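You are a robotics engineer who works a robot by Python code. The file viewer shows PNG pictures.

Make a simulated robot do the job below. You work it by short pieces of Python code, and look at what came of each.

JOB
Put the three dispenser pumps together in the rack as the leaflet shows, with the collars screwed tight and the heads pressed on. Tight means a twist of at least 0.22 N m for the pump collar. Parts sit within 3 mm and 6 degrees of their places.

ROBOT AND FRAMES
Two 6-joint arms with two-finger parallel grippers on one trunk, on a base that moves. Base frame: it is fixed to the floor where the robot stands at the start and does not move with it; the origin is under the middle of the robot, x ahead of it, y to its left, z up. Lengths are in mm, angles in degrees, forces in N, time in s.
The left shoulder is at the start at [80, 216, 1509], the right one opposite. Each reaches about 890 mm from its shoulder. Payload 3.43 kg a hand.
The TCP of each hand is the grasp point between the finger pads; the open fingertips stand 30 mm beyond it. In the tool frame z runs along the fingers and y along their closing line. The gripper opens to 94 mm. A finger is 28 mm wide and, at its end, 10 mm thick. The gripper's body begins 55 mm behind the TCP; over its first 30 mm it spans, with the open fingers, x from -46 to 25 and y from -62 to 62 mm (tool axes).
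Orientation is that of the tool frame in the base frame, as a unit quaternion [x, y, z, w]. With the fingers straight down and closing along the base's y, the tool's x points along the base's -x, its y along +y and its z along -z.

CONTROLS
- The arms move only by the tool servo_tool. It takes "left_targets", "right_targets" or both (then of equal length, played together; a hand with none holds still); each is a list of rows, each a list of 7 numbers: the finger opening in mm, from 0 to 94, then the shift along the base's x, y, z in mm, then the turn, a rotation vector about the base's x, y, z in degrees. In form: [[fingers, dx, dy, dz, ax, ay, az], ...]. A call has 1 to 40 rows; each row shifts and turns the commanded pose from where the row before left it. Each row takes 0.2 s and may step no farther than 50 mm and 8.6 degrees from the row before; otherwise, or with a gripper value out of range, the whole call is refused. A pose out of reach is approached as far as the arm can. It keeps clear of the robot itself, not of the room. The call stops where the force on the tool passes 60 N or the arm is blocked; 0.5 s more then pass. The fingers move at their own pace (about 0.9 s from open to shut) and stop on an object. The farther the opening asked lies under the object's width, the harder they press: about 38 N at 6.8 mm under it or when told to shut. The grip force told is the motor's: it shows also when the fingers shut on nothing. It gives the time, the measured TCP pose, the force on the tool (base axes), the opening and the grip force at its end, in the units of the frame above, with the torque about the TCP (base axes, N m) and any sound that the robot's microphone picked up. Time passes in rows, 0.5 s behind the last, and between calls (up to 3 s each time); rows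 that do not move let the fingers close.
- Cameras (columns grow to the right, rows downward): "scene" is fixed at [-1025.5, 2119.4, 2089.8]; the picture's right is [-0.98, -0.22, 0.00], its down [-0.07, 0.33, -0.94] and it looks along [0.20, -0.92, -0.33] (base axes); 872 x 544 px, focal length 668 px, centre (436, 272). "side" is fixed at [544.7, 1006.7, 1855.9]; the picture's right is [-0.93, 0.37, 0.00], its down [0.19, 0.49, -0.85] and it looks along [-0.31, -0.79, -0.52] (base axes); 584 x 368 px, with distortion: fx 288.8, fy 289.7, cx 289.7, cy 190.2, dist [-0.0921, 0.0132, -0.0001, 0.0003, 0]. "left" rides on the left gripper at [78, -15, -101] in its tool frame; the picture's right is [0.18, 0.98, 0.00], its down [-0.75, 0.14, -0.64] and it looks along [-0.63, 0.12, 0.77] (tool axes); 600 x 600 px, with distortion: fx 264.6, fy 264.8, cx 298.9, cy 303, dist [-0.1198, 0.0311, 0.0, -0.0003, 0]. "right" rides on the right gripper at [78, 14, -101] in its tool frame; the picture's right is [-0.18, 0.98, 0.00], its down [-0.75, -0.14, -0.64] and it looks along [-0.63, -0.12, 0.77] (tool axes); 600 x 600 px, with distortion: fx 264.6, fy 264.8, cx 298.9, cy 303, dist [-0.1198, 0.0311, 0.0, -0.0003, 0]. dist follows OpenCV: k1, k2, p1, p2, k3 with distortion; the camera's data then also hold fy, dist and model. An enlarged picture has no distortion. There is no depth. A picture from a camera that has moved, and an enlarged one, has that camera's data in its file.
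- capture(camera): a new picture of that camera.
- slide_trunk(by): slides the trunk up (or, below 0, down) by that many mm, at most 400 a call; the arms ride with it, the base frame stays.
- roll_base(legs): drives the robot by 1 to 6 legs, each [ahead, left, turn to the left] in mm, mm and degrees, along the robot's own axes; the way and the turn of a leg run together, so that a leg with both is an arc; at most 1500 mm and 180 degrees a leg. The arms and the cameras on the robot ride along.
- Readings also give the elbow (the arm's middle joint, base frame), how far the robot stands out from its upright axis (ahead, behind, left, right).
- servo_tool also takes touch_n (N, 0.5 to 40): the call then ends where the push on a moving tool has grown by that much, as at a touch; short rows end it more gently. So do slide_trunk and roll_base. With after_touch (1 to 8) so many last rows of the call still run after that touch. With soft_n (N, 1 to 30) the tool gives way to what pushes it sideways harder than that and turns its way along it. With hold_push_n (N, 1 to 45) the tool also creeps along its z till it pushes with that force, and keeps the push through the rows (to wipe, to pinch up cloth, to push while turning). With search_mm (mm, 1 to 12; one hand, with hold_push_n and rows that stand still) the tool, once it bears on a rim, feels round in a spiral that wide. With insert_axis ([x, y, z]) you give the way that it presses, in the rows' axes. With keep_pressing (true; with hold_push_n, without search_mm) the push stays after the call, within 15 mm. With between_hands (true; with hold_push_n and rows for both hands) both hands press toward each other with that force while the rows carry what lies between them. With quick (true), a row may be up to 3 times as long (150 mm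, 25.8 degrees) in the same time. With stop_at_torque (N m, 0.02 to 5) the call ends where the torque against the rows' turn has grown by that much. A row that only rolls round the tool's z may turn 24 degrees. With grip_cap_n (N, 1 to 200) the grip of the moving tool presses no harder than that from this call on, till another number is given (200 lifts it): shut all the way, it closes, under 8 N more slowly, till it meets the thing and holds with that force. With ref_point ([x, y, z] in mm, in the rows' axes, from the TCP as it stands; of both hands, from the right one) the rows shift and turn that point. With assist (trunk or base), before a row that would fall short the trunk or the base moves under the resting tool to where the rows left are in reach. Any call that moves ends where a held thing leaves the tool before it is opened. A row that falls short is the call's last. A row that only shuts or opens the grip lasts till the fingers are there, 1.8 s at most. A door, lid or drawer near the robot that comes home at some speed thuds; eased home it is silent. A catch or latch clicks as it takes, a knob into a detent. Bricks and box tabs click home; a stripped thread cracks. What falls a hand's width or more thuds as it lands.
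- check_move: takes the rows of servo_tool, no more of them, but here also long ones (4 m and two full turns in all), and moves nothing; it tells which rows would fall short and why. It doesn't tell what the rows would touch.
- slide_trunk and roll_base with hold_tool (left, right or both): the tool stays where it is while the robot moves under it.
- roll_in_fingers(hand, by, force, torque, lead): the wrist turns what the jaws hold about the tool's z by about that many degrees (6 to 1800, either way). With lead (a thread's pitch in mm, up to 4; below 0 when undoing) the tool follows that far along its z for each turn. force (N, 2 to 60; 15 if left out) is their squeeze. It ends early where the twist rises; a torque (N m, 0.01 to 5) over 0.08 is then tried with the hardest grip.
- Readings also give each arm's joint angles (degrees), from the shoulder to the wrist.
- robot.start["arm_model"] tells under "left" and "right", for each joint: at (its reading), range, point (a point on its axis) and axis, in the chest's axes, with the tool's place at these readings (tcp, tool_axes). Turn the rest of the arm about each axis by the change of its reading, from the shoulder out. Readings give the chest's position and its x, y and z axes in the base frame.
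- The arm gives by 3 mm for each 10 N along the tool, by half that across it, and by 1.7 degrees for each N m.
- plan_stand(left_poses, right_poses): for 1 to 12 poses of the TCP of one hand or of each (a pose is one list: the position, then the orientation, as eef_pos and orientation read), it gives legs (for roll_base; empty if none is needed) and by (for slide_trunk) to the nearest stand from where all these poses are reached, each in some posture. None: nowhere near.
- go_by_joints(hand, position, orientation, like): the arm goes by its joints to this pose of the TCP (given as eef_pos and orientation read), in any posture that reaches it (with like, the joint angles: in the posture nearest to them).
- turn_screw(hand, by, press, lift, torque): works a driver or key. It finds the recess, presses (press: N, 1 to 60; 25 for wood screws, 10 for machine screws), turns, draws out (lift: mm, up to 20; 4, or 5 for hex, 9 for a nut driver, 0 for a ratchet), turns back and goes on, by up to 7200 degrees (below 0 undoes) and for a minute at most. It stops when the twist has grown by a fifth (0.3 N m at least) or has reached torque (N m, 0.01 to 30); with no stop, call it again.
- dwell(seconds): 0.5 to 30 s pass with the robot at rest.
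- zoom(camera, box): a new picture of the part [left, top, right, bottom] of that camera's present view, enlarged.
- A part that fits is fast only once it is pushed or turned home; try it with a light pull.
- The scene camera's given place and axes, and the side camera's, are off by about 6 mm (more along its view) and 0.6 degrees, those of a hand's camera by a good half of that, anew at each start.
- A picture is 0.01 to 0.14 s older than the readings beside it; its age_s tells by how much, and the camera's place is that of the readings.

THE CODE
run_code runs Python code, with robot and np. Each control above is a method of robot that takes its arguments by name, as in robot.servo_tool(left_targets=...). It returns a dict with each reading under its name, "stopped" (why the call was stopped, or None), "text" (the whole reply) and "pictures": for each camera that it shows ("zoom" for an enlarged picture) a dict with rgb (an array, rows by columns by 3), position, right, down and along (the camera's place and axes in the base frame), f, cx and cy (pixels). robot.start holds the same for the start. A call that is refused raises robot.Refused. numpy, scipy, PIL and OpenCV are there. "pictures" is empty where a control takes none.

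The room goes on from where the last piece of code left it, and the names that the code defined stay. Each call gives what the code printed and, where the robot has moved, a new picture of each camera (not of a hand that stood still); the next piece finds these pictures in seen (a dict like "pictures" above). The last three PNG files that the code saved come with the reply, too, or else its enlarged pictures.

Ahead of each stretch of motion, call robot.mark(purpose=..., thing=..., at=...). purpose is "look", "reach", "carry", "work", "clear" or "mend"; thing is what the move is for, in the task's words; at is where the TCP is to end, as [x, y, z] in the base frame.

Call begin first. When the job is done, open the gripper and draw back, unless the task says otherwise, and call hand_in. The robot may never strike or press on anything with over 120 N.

Request:
begin()

```text
The code runs in /workdir/runs/start0.
time_s: 0.0
left_eef_pos: [573.6, 361.4, 1063.0]
left_orientation: [0.0, 1.0, -0.001, 0.0]
left_ft_force: [-0.9, 0.2, 0.2]
left_torque: [0.02, -0.03, 0.0]
left_finger_gap: 94.0
left_grip_force: 0.0
left_joint angles: [16.6, 27.6, 0.0, 80.6, 0.0, -108.2, -16.6]
left_elbow: [270.9, 272.8, 1202.6]
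right_eef_pos: [299.6, -348.4, 998.9]
right_orientation: [0.0, 1.0, 0.0, 0.0]
right_ft_force: [0.6, -0.4, 0.5]
right_torque: [0.0, -0.01, -0.03]
right_finger_gap: 93.9
right_grip_force: 0.0
right_joint angles: [31.4, -14.9, 0.0, 121.6, 0.0, -106.8, -31.4]
right_elbow: [30.7, -186.6, 1147.6]
trunk travel left (down, up): [-840.0, 0.0]
robot x, y, heading: [-1.7, 2.2, 0.1]
stands out: [620.0, 332.0, 424.0, 412.0]
chest position: [0.1, 0.1, 1508.8]
chest axes: [[1.0, 0.0, -0.0002], [0.0, 1.0, 0.0], [0.0002, 0.0, 1.0]]
at 0 s; pictures: scene, right, left, side
```

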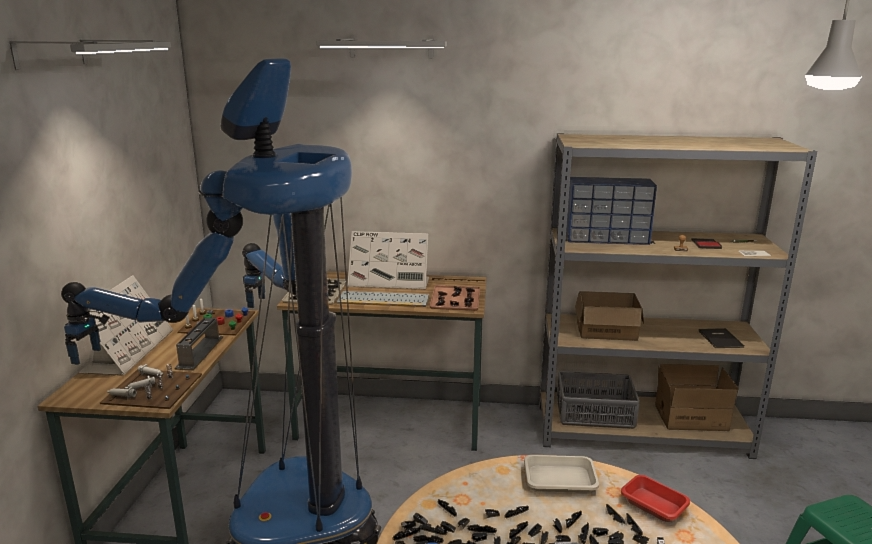

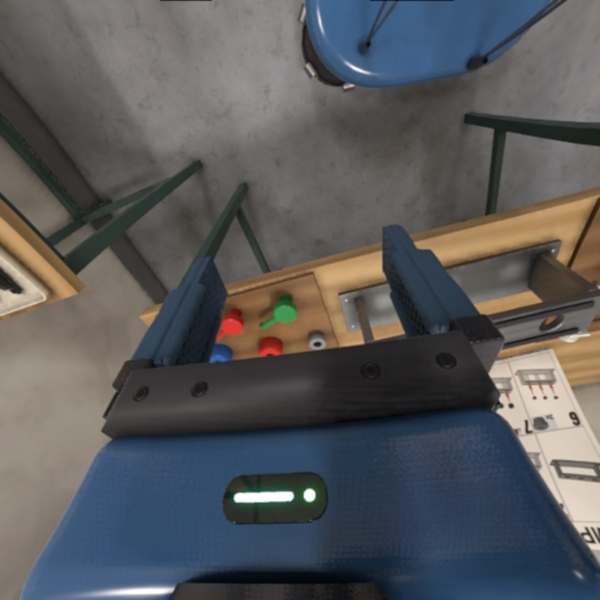

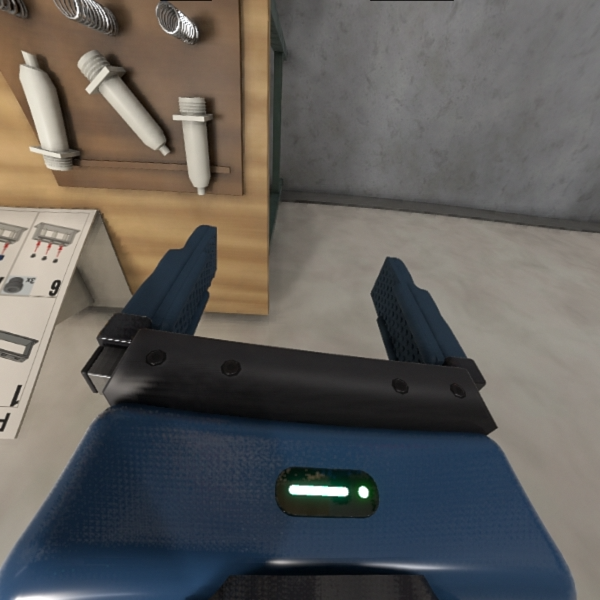

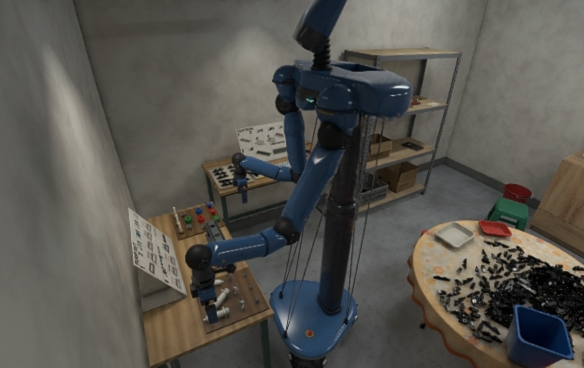

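```python
print(robot.start.keys())
print(robot.start['arm_model'])
for k,v in robot.start['pictures'].items():
    print(k,{a:b for a,b in v.items() if a!='rgb'})
r=robot.zoom(camera='scene',box=[60,260,180,380])
r=robot.zoom(camera='scene',box=[90,290,270,420])
r=robot.zoom(camera='side',box=[115,195,205,315])
```

```text
dict_keys(['stopped', 'text', 'time_s', 'left_eef_pos', 'left_orientation', 'left_ft_force', 'left_torque', 'left_finger_gap', 'left_grip_force', 'left_joint angles', 'left_elbow', 'right_eef_pos', 'right_orientation', 'right_ft_force', 'right_torque', 'right_finger_gap', 'right_grip_force', 'right_joint angles', 'right_elbow', 'trunk travel left (down, up)', 'robot x, y, heading', 'stands out', 'chest position', 'chest axes', 'pictures', 'arm_model'])
{'left': {'at': [16.58, 27.58, 0.0, 80.57, 0.0, -108.15, -16.58], 'range': [[-107.0, 107.0], [-66.0, 124.0], [0.0, 0.0], [2.0, 147.0], [-164.0, 164.0], [-115.0, 115.0], [-172.0, 172.0]], 'point': [[79.7, 215.6, 102.1], [79.7, 215.6, 0.2], [128.0, 230.0, -96.1], [272.0, 272.8, -303.9], [375.6, 303.7, -307.4], [572.3, 362.2, -240.1], [572.3, 362.2, -310.1]], 'axis': [[-0.0002, 0.0, 1.0], [0.2853, -0.9584, 0.0], [0.0, 0.0, 0.0], [0.2853, -0.9584, 0.0], [-0.9107, -0.2711, -0.3117], [0.2853, -0.9584, 0.0], [-0.0001, -0.0001, 1.0]], 'slides': [False, False, False, False, False, False, False], 'tcp': [572.3, 362.2, -445.1], 'tool_axes': [[-1.0, 0.0, -0.0001], [0.0, 1.0, 0.0001], [0.0001, 0.0001, -1.0]]}, 'right': {'at': [31.39, -14.87, 0.0, 121.64, 0.0, -106.76, -31.39], 'range': [[-107.0, 107.0], [-66.0, 124.0], [0.0, 0.0], [2.0, 147.0], [-164.0, 164.0], [-115.0, 115.0], [-172.0, 172.0]], 'point': [[79.7, -215.7, 102.1], [79.7, -215.7, 0.2], [55.9, -201.1, -104.9], [30.9, -185.8, -359.6], [123.1, -242.1, -365.7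], [299.6, -349.7, -303.4], [299.6, -349.7, -373.4]], 'axis': [[0.0002, 0.0, -1.0], [-0.5208, -0.8537, -0.0001], [0.0, 0.0, 0.0], [-0.5208, -0.8537, -0.0001], [0.8173, -0.4987, 0.2886], [-0.5208, -0.8537, 0.0], [0.0002, -0.0001, -1.0]], 'slides': [False, False, False, False, False, False, False], 'tcp': [299.6, -349.8, -508.4], 'tool_axes': [[-1.0, -0.0001, -0.0002], [-0.0001, 1.0, -0.0001], [0.0002, -0.0001, -1.0]]}}
scene {'position': array([-1025.5,  2119.4,  2089.8]), 'right': array([-0.9764, -0.2158,  0.    ]), 'down': array([-0.072 ,  0.3256, -0.9428]), 'along': array([ 0.2035, -0.9205, -0.3335]), 'f': 668.5, 'cx': 436.0, 'cy': 272.0, 'age_s': 0.04}
right {'position': array([ 222.6, -335.6, 1101.4]), 'right': array([ 0.1853,  0.9827, -0.0021]), 'down': array([ 0.7533, -0.1406,  0.6424]), 'along': array([ 0.631 , -0.1206, -0.7664]), 'f': 264.6, 'cx': 298.9, 'cy': 303.0, 'fy': 264.8, 'dist': array([-0.1198,  0.0311,  0.    , -0.0003,  0.    ]), 'model': 'radial', 'age_s': 0.02}
left {'position': array([ 494.2,  347.8, 1164. ]), 'right': array([-0.1845,  0.9828,  0.0011]), 'down': array([0.753 , 0.1406, 0.6428]), 'along': array([ 0.6317,  0.1194, -0.766 ]), 'f': 264.6, 'cx': 298.9, 'cy': 303.0, 'fy': 264.8, 'dist': array([-0.1198,  0.0311,  0.    , -0.0003,  0.    ]), 'model': 'radial', 'age_s': 0.019}
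side {'position': array([ 544.7, 1006.7, 1855.9]), 'right': array([-0.9296,  0.3685,  0.    ]), 'down': array([ 0.1923,  0.4851, -0.853 ]), 'along': array([-0.3143, -0.793 , -0.5219]), 'f': 288.8, 'cx': 289.7, 'cy': 190.2, 'fy': 289.7, 'dist': array([-0.0921,  0.0132, -0.0001,  0.0003,  0.    ]), 'model': 'radial', 'age_s': 0.043}
at 0 s; pictures: 002_zoom.png, 003_zoom.png, 004_zoom.png
```

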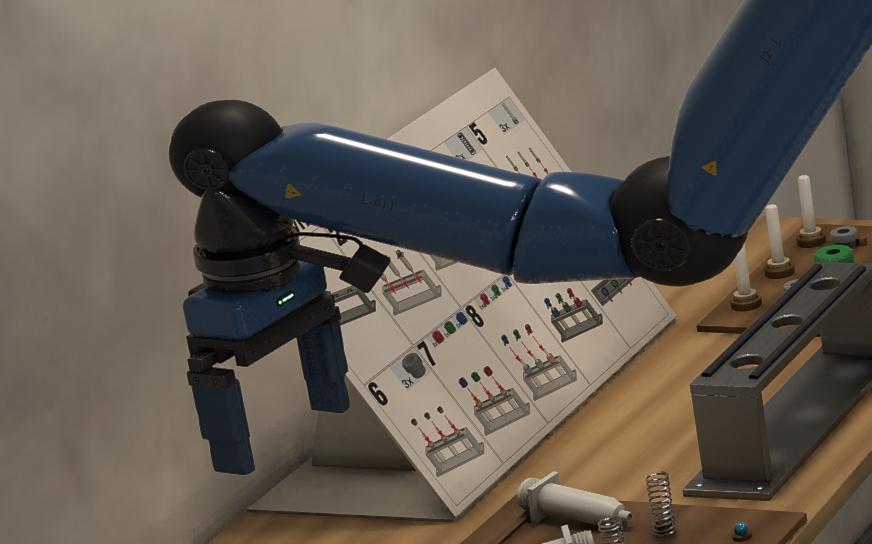

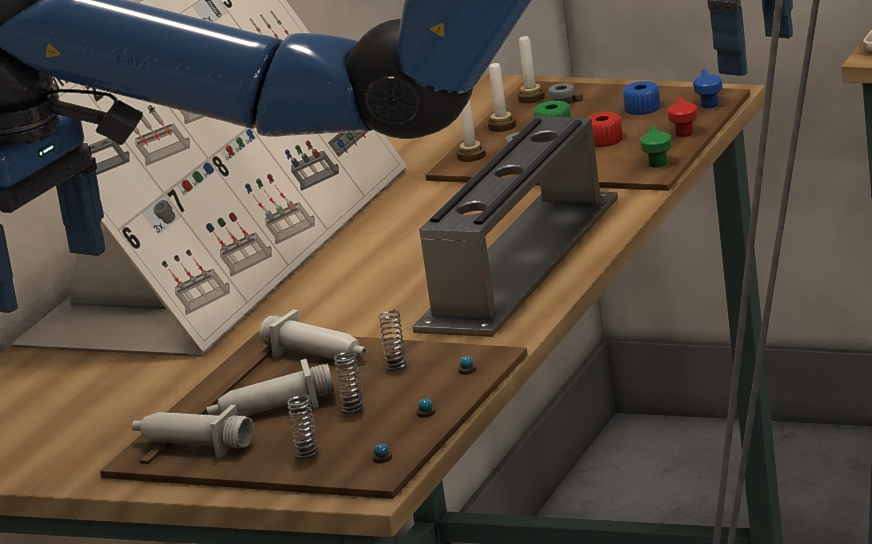

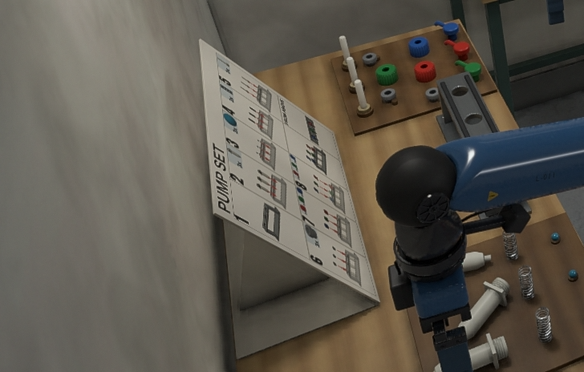

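```python
r=robot.zoom(camera='scene',box=[100,310,175,380])
r=robot.zoom(camera='side',box=[122,203,192,303])
r=robot.zoom(camera='right',box=[460,330,600,600])
```

```text
at 0 s; pictures: 005_zoom.png, 006_zoom.png, 007_zoom.png
```

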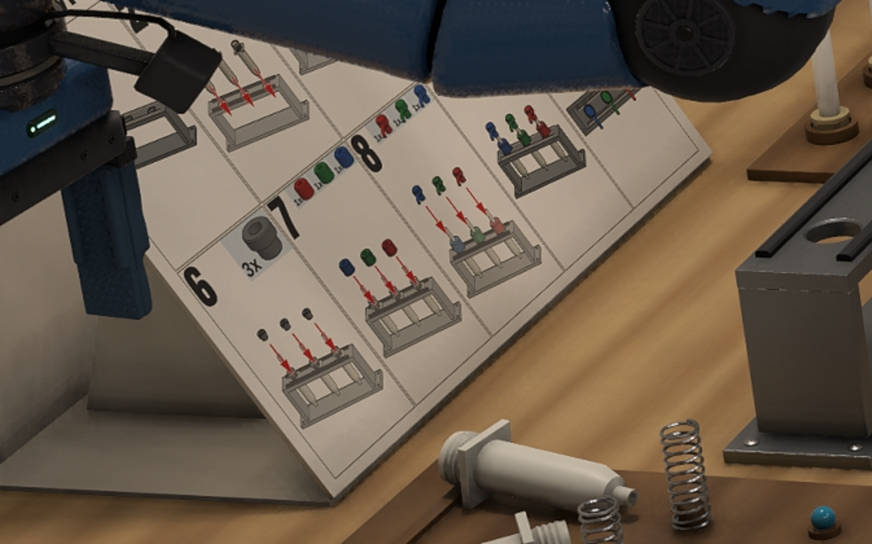

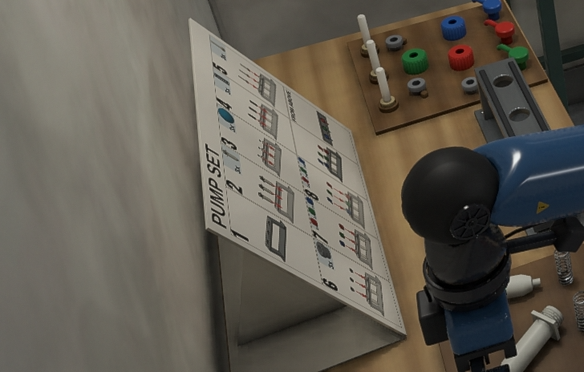

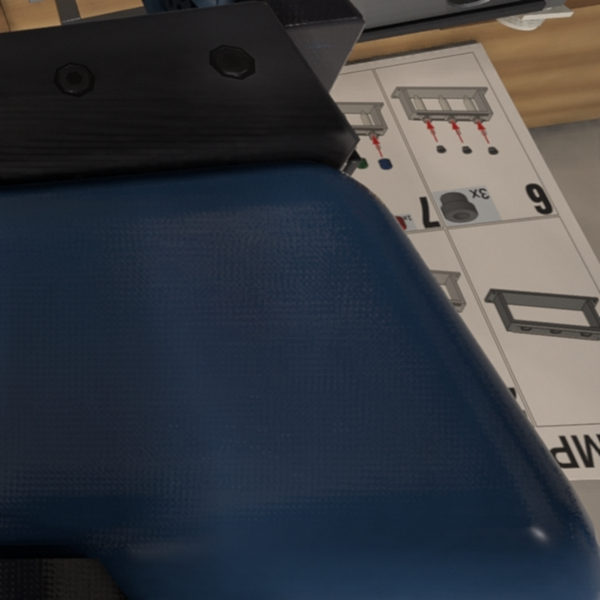

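```python
r=robot.zoom(camera='left',box=[0,190,200,450])
r=robot.zoom(camera='left',box=[0,0,270,230])
r=robot.zoom(camera='scene',box=[170,290,260,360])
```

```text
at 0 s; pictures: 008_zoom.png, 009_zoom.png, 010_zoom.png
```

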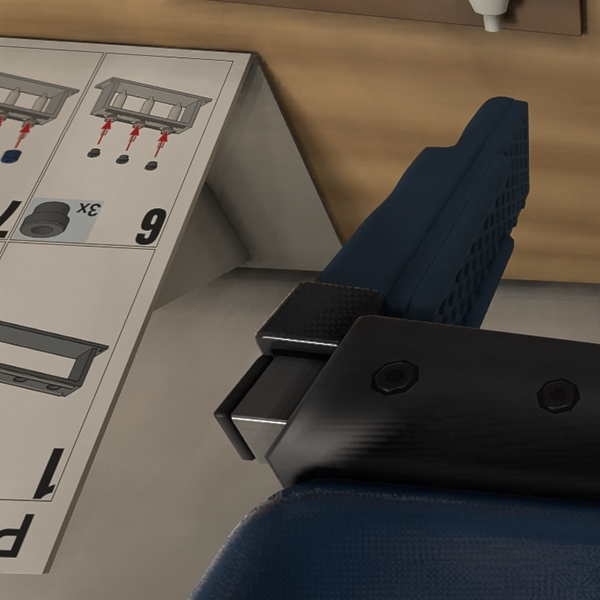

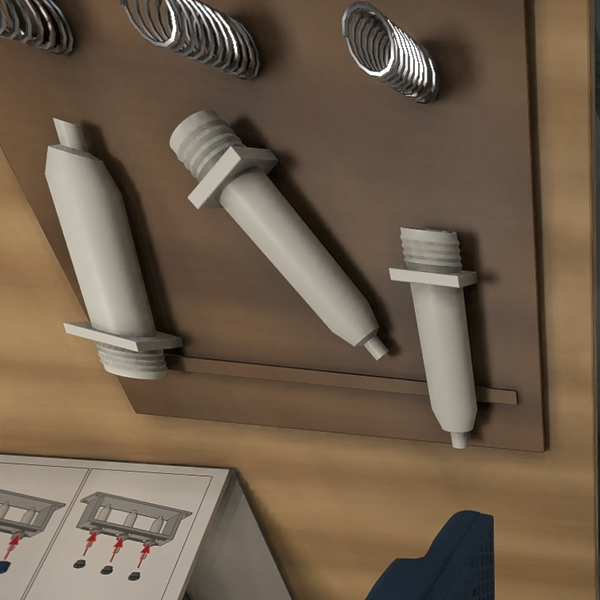

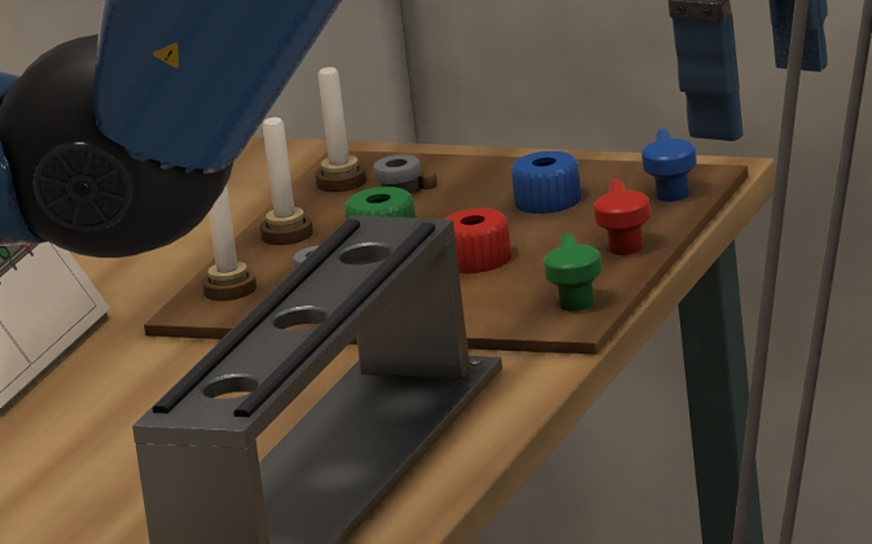

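```python
import cv2
from PIL import Image
from scipy.spatial.transform import Rotation as R
def ray(p,u,v):
    if 'dist' in p and p['dist'] is not None and np.any(np.array(p['dist'])!=0):
        K=np.array([[p['f'],0,p['cx']],[0,p.get('fy',p['f']),p['cy']],[0,0,1.]])
        x,y=cv2.undistortPointsIter(np.array([[[u,v]]],float),K,np.array(p['dist'],float),None,None,(3,100,1e-9))[0,0]
    else:
        x=(u-p['cx'])/p['f']; y=(v-p['cy'])/p.get('fy',p['f'])
    d=np.array(p['along'])+x*np.array(p['right'])+y*np.array(p['down'])
    return np.array(p['position'],float),d/np.linalg.norm(d)
def proj(p,X):
    X=np.atleast_2d(np.array(X,float))-np.array(p['position'])
    z=X@np.array(p['along']); x=X@np.array(p['right'])/z; y=X@np.array(p['down'])/z
    if 'dist' in p and p['dist'] is not None:
        k1,k2,p1,p2,k3=p['dist']; r2=x*x+y*y; s=1+k1*r2+k2*r2**2+k3*r2**3
        x,y=x*s+2*p1*x*y+p2*(r2+2*x*x), y*s+p1*(r2+2*y*y)+2*p2*x*y
    return np.stack([p['cx']+p['f']*x,p['cy']+p.get('fy',p['f'])*y],-1)
def atz(p,u,v,z):
    o,d=ray(p,u,v); return o+d*(z-o[2])/d[2]
def tri(*obs):
    A=np.zeros((3,3)); b=np.zeros(3); rs=[]
    for p,u,v in obs:
        o,d=ray(p,u,v); M=np.eye(3)-np.outer(d,d); A+=M; b+=M@o; rs.append((o,M))
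    X=np.linalg.solve(A,b)
    return X,[float(np.linalg.norm(M@(X-o))) for o,M in rs]
def Z(cam,box):
    return robot.zoom(camera=cam,box=[float(b) for b in box])['pictures']['zoom']
def save(a,n): Image.fromarray(np.ascontiguousarray(a).astype(np.uint8)).save(n)
np.set_printoptions(precision=2,suppress=True,linewidth=160)
zs=Z('side',[122,203,192,303])
print({a:b for a,b in zs.items() if a!='rgb'})
src=np.float32([[206,229],[190,19],[352,130],[404,335]])
dst=np.float32([[0,0],[1400,0],[1400,900],[0,900]])
H=cv2.getPerspectiveTransform(src,dst)
save(cv2.warpPerspective(zs['rgb'],H,(1400,900),flags=cv2.INTER_CUBIC),'leaf.png')
z1=Z('side',[125,205,185,255]); save(cv2.resize(z1['rgb'],None,fx=2,fy=2,interpolation=cv2.INTER_CUBIC),'l1.png')
z2=Z('scene',[130,310,175,350]); save(z2['rgb'],'l2.png')
```

```text
{'position': array([ 544.7, 1006.7, 1855.9]), 'right': array([-0.93,  0.37,  0.  ]), 'down': array([ 0.19,  0.49, -0.85]), 'along': array([-0.31, -0.79, -0.52]), 'f': 1023.6, 'cx': 778.6, 'cy': -45.8, 'age_s': 0.043}
at 0 s; pictures: leaf.png, l1.png, l2.png
```

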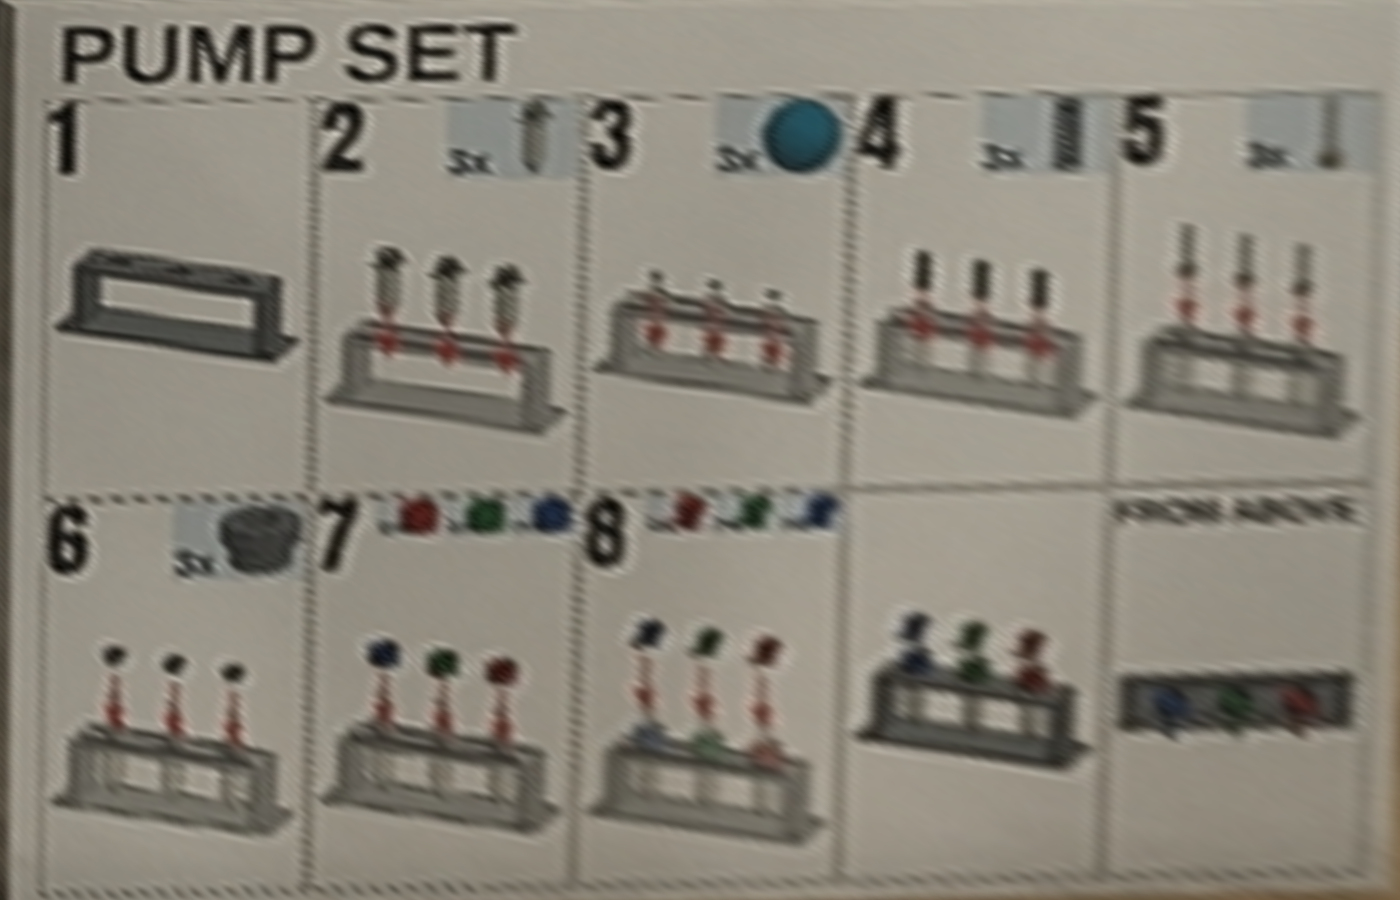

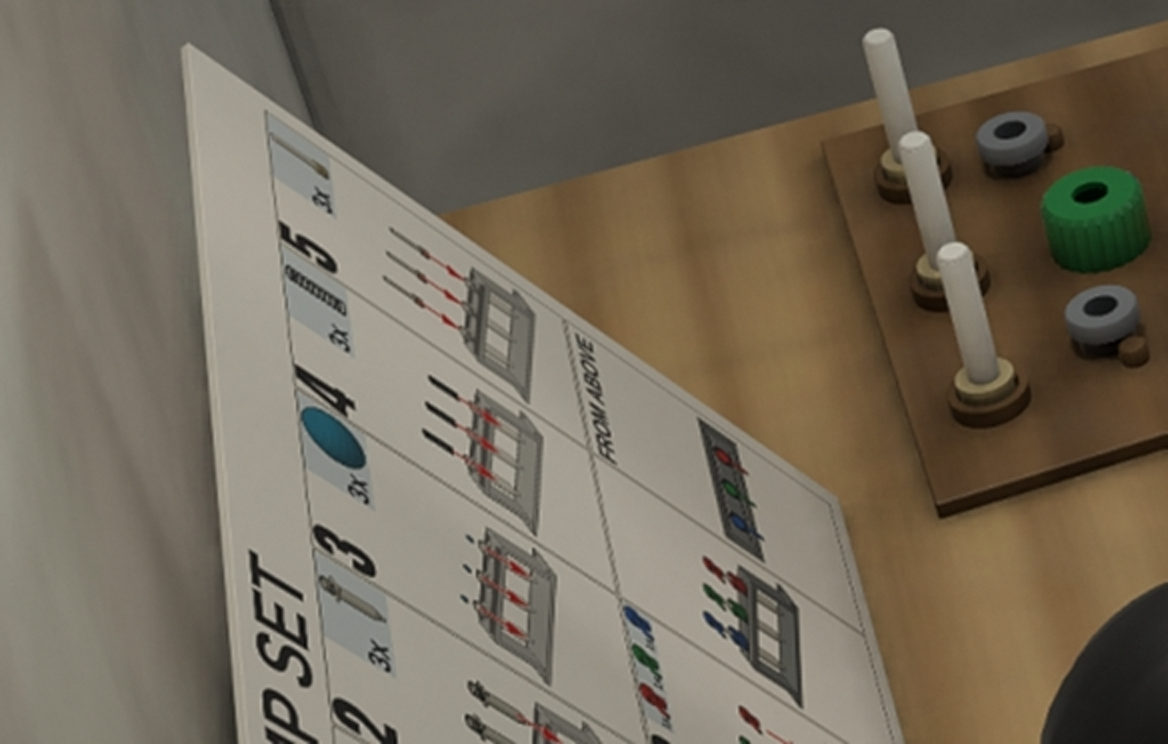

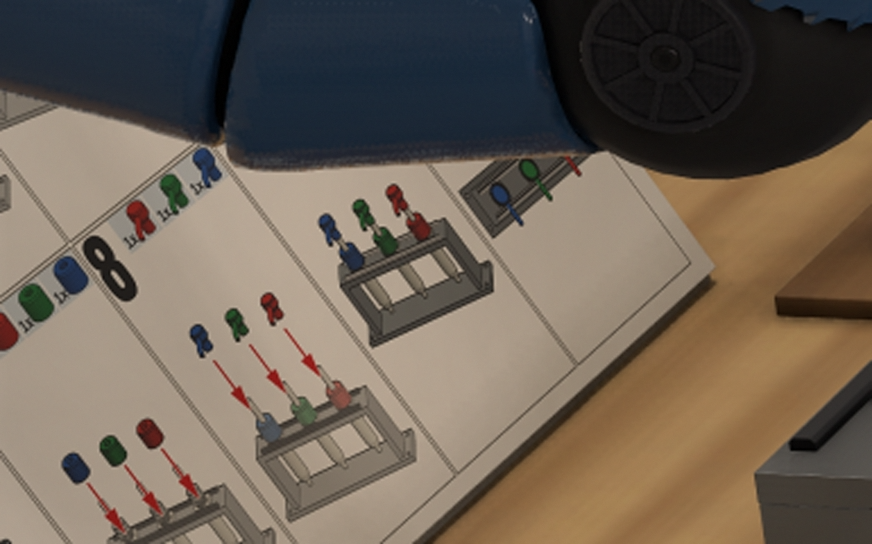

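```python
S0=robot.start['pictures']
za=Z('scene',[100,345,210,415]); zb=Z('side',[185,265,275,335]); zc=Z('left',[0,0,260,260])
for n,z in (('a',za),('b',zb),('c',zc)):
    print(z['rgb'].shape,z['f'],z['cx'],z['cy'])
save(za['rgb'],'a.png'); save(cv2.resize(zb['rgb'],None,fx=2,fy=2,interpolation=cv2.INTER_CUBIC),'b.png'); save(cv2.resize(zc['rgb'],None,fx=2,fy=2,interpolation=cv2.INTER_CUBIC),'c.png')
```

```text
(544, 872, 3) 5195.3 2619.8 -567.3
(372, 584, 3) 1439.2 599.4 -374.2
(600, 600, 3) 532.2 677.9 686.8
at 0 s; pictures: a.png, b.png, c.png
```

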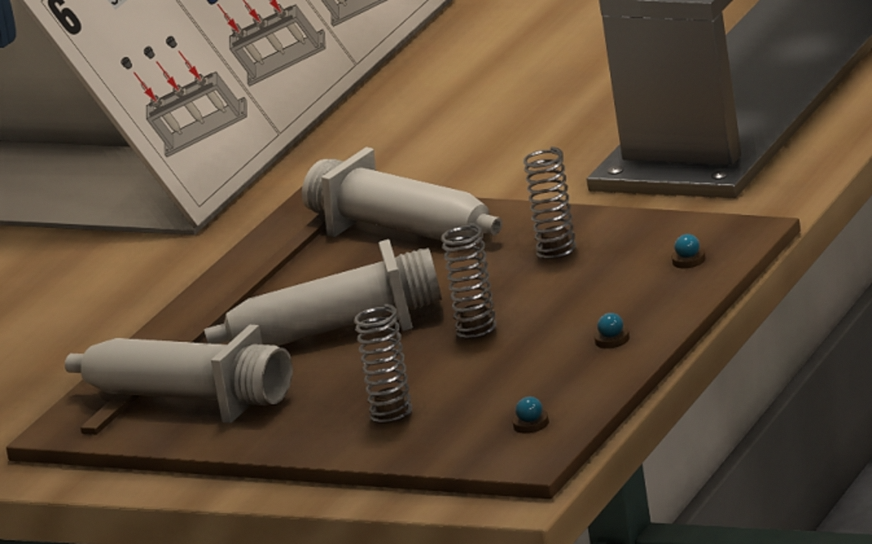

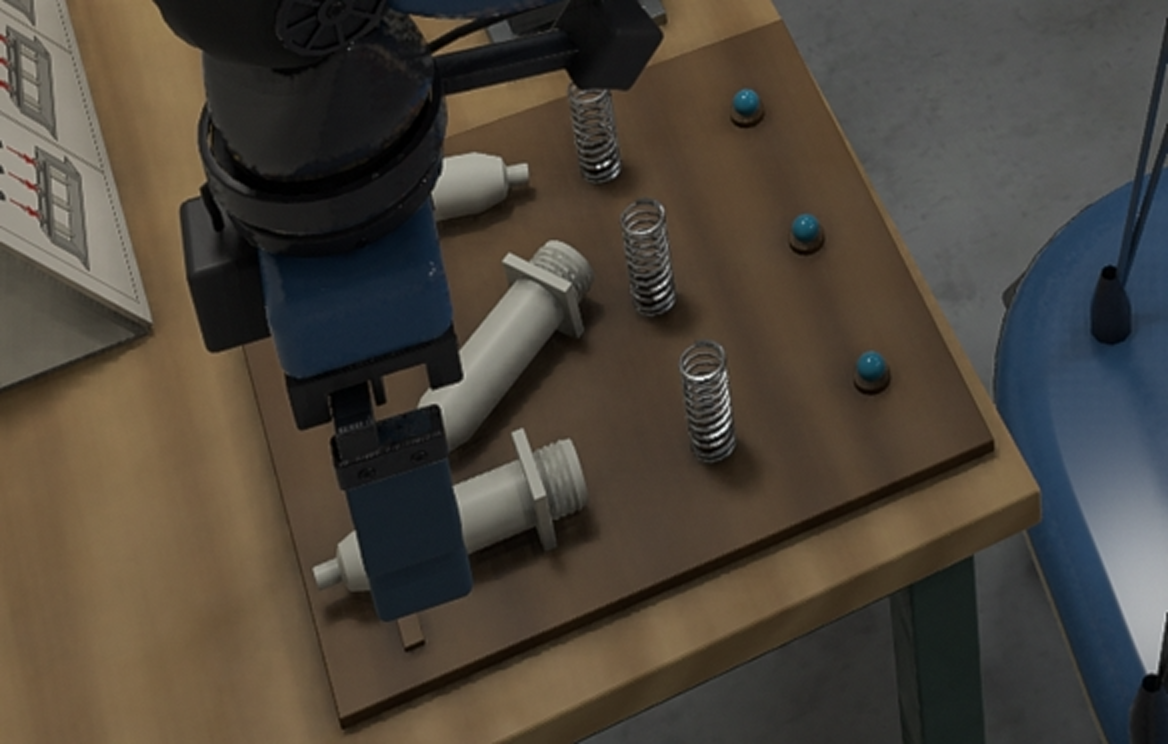

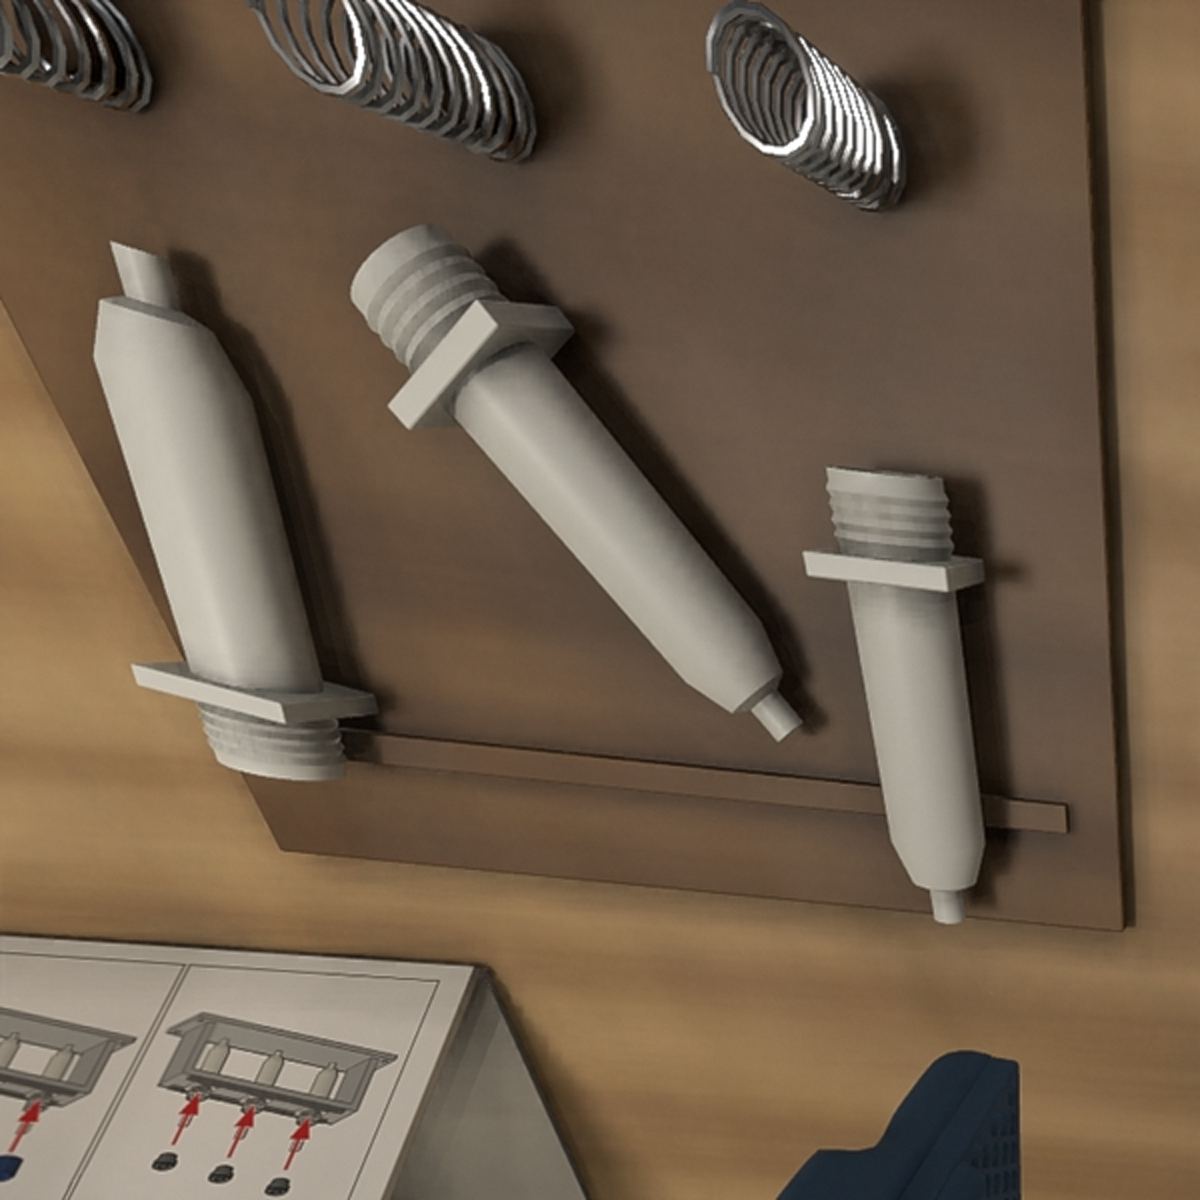

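```python
zd=Z('scene',[165,295,265,375]); ze=Z('side',[160,195,240,270]); zf=Z('right',[320,180,600,400])
for n,z in (('d',zd),('e',ze),('f',zf)):
    print(z['rgb'].shape,z['f'],z['cx'],z['cy'])
save(cv2.resize(zd['rgb'],None,fx=2,fy=2,interpolation=cv2.INTER_CUBIC),'d.png'); save(cv2.resize(ze['rgb'],None,fx=2,fy=2,interpolation=cv2.INTER_CUBIC),'e.png'); save(cv2.resize(zf['rgb'],None,fx=2,fy=2,interpolation=cv2.INTER_CUBIC),'f.png')
```

```text
(544, 872, 3) 4545.9 1938.8 -156.4
(372, 584, 3) 1398.6 735.0 -23.4
(600, 600, 3) 496.6 -39.7 327.6
at 0 s; pictures: d.png, e.png, f.png
```

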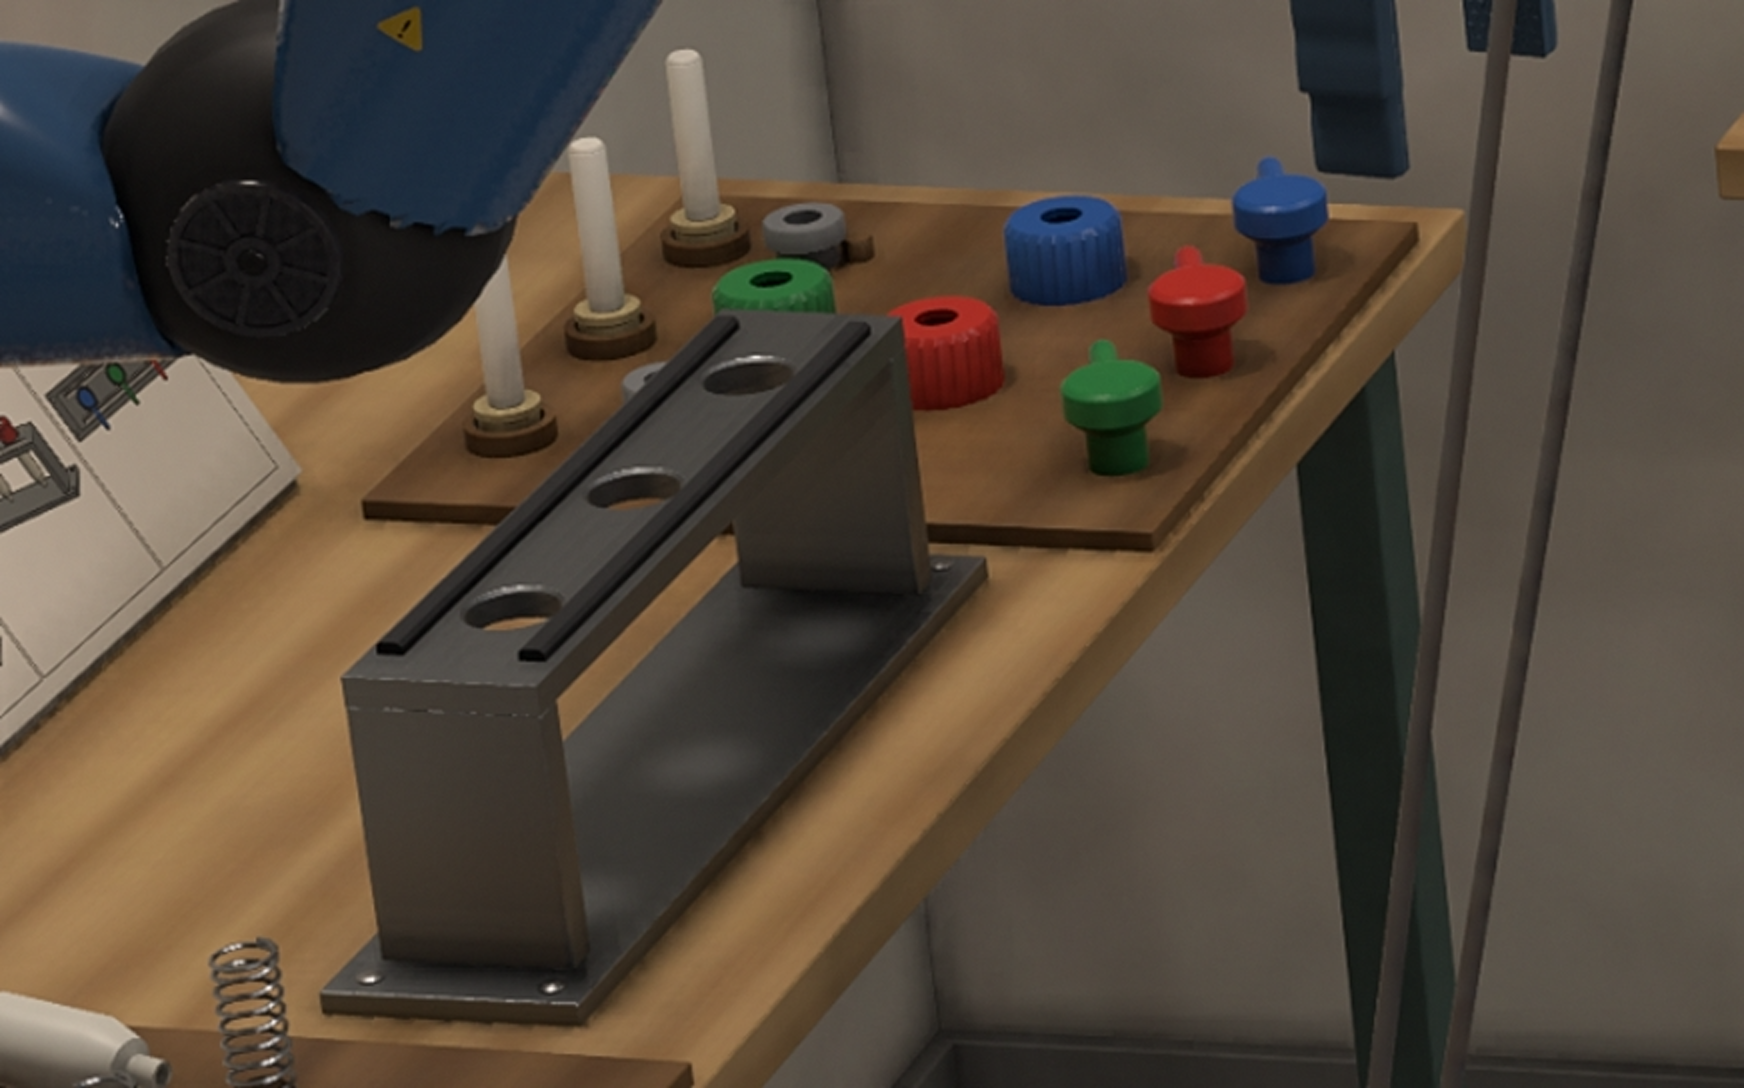

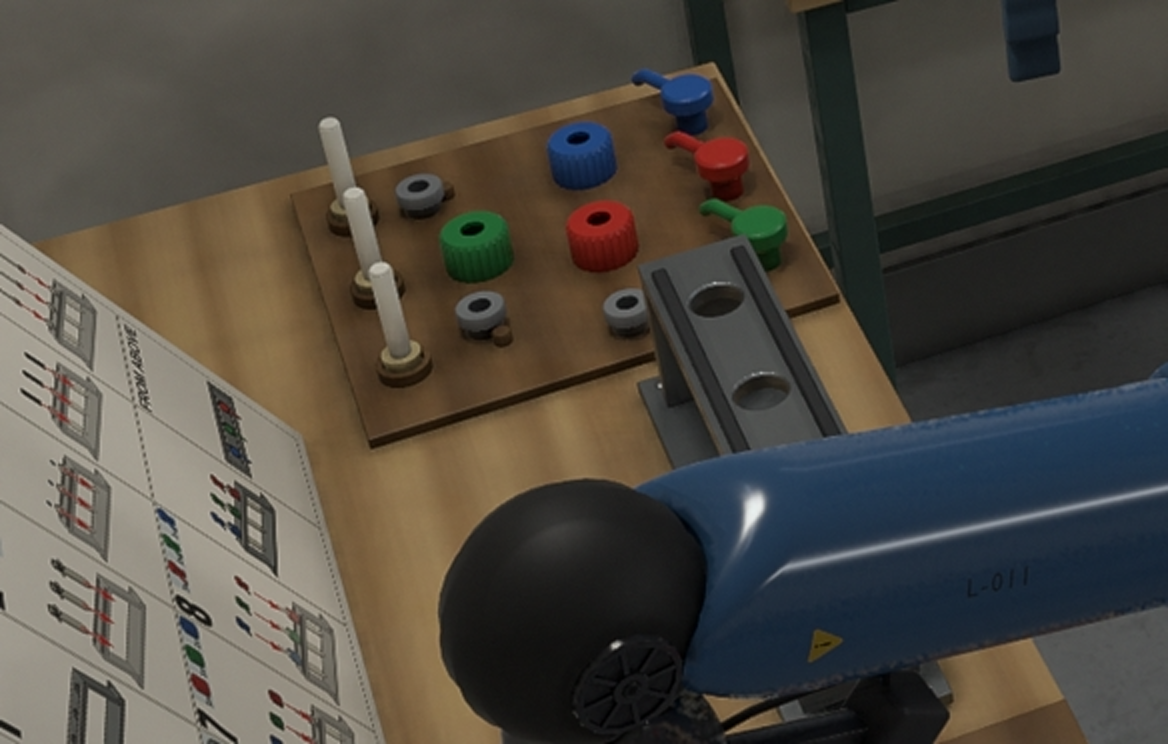

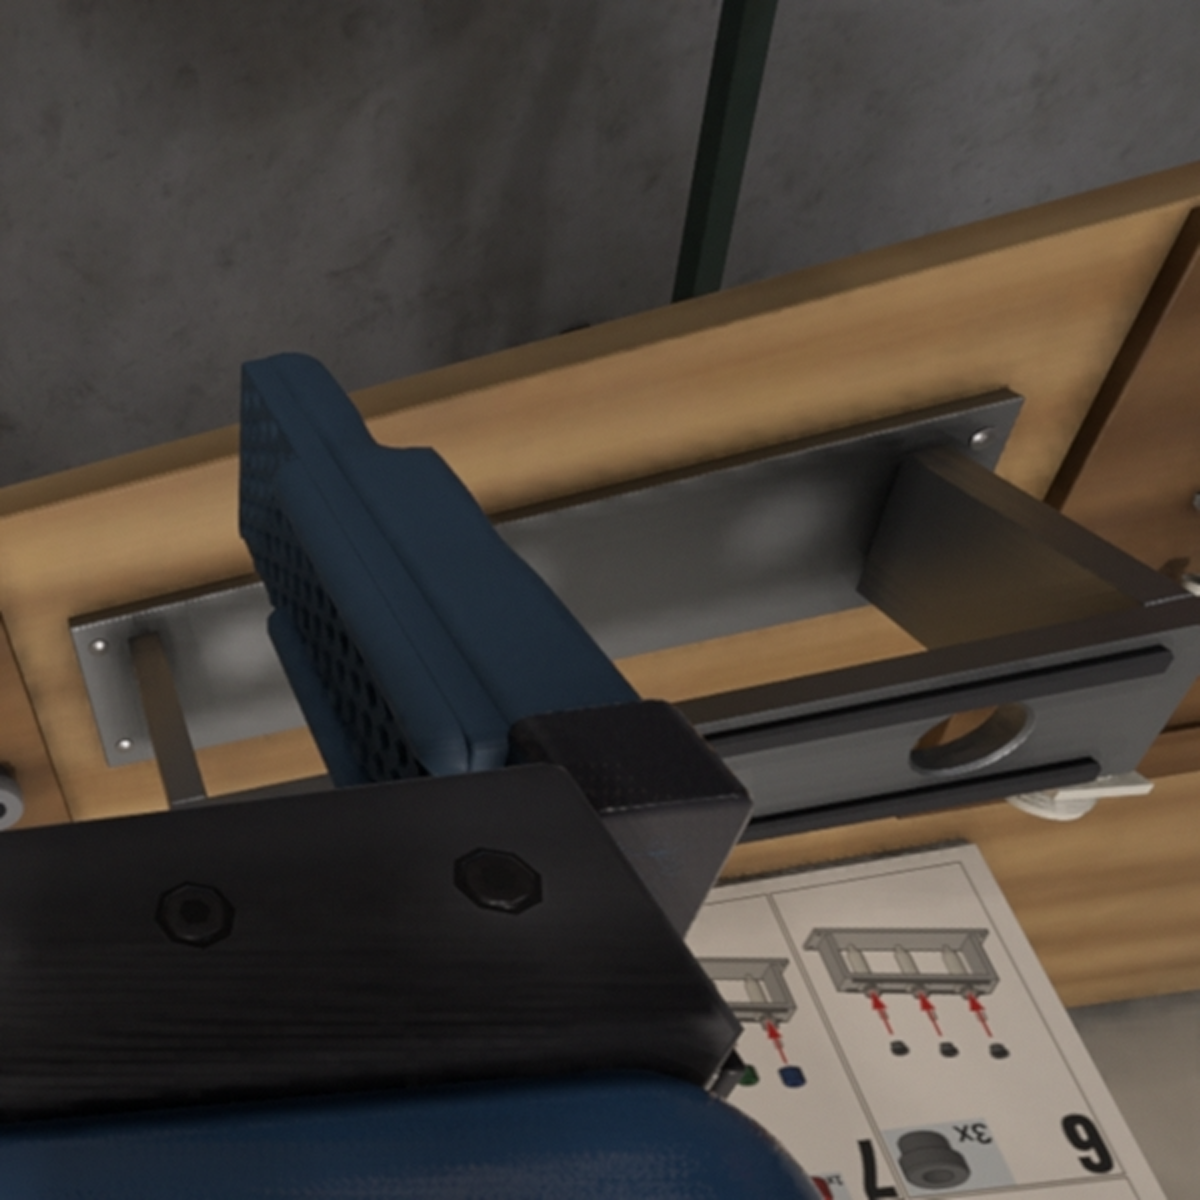

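```python
zg=Z('right',[190,250,370,400]); zh=Z('scene',[50,315,125,375]); zi=Z('scene',[230,270,290,315])
def up(z,k=2): return cv2.resize(z['rgb'],None,fx=k,fy=k,interpolation=cv2.INTER_CUBIC)
save(up(zg),'g.png'); save(zh['rgb'],'h.png'); save(zi['rgb'],'i.png')
```

```text
at 0 s; pictures: g.png, h.png, i.png
```

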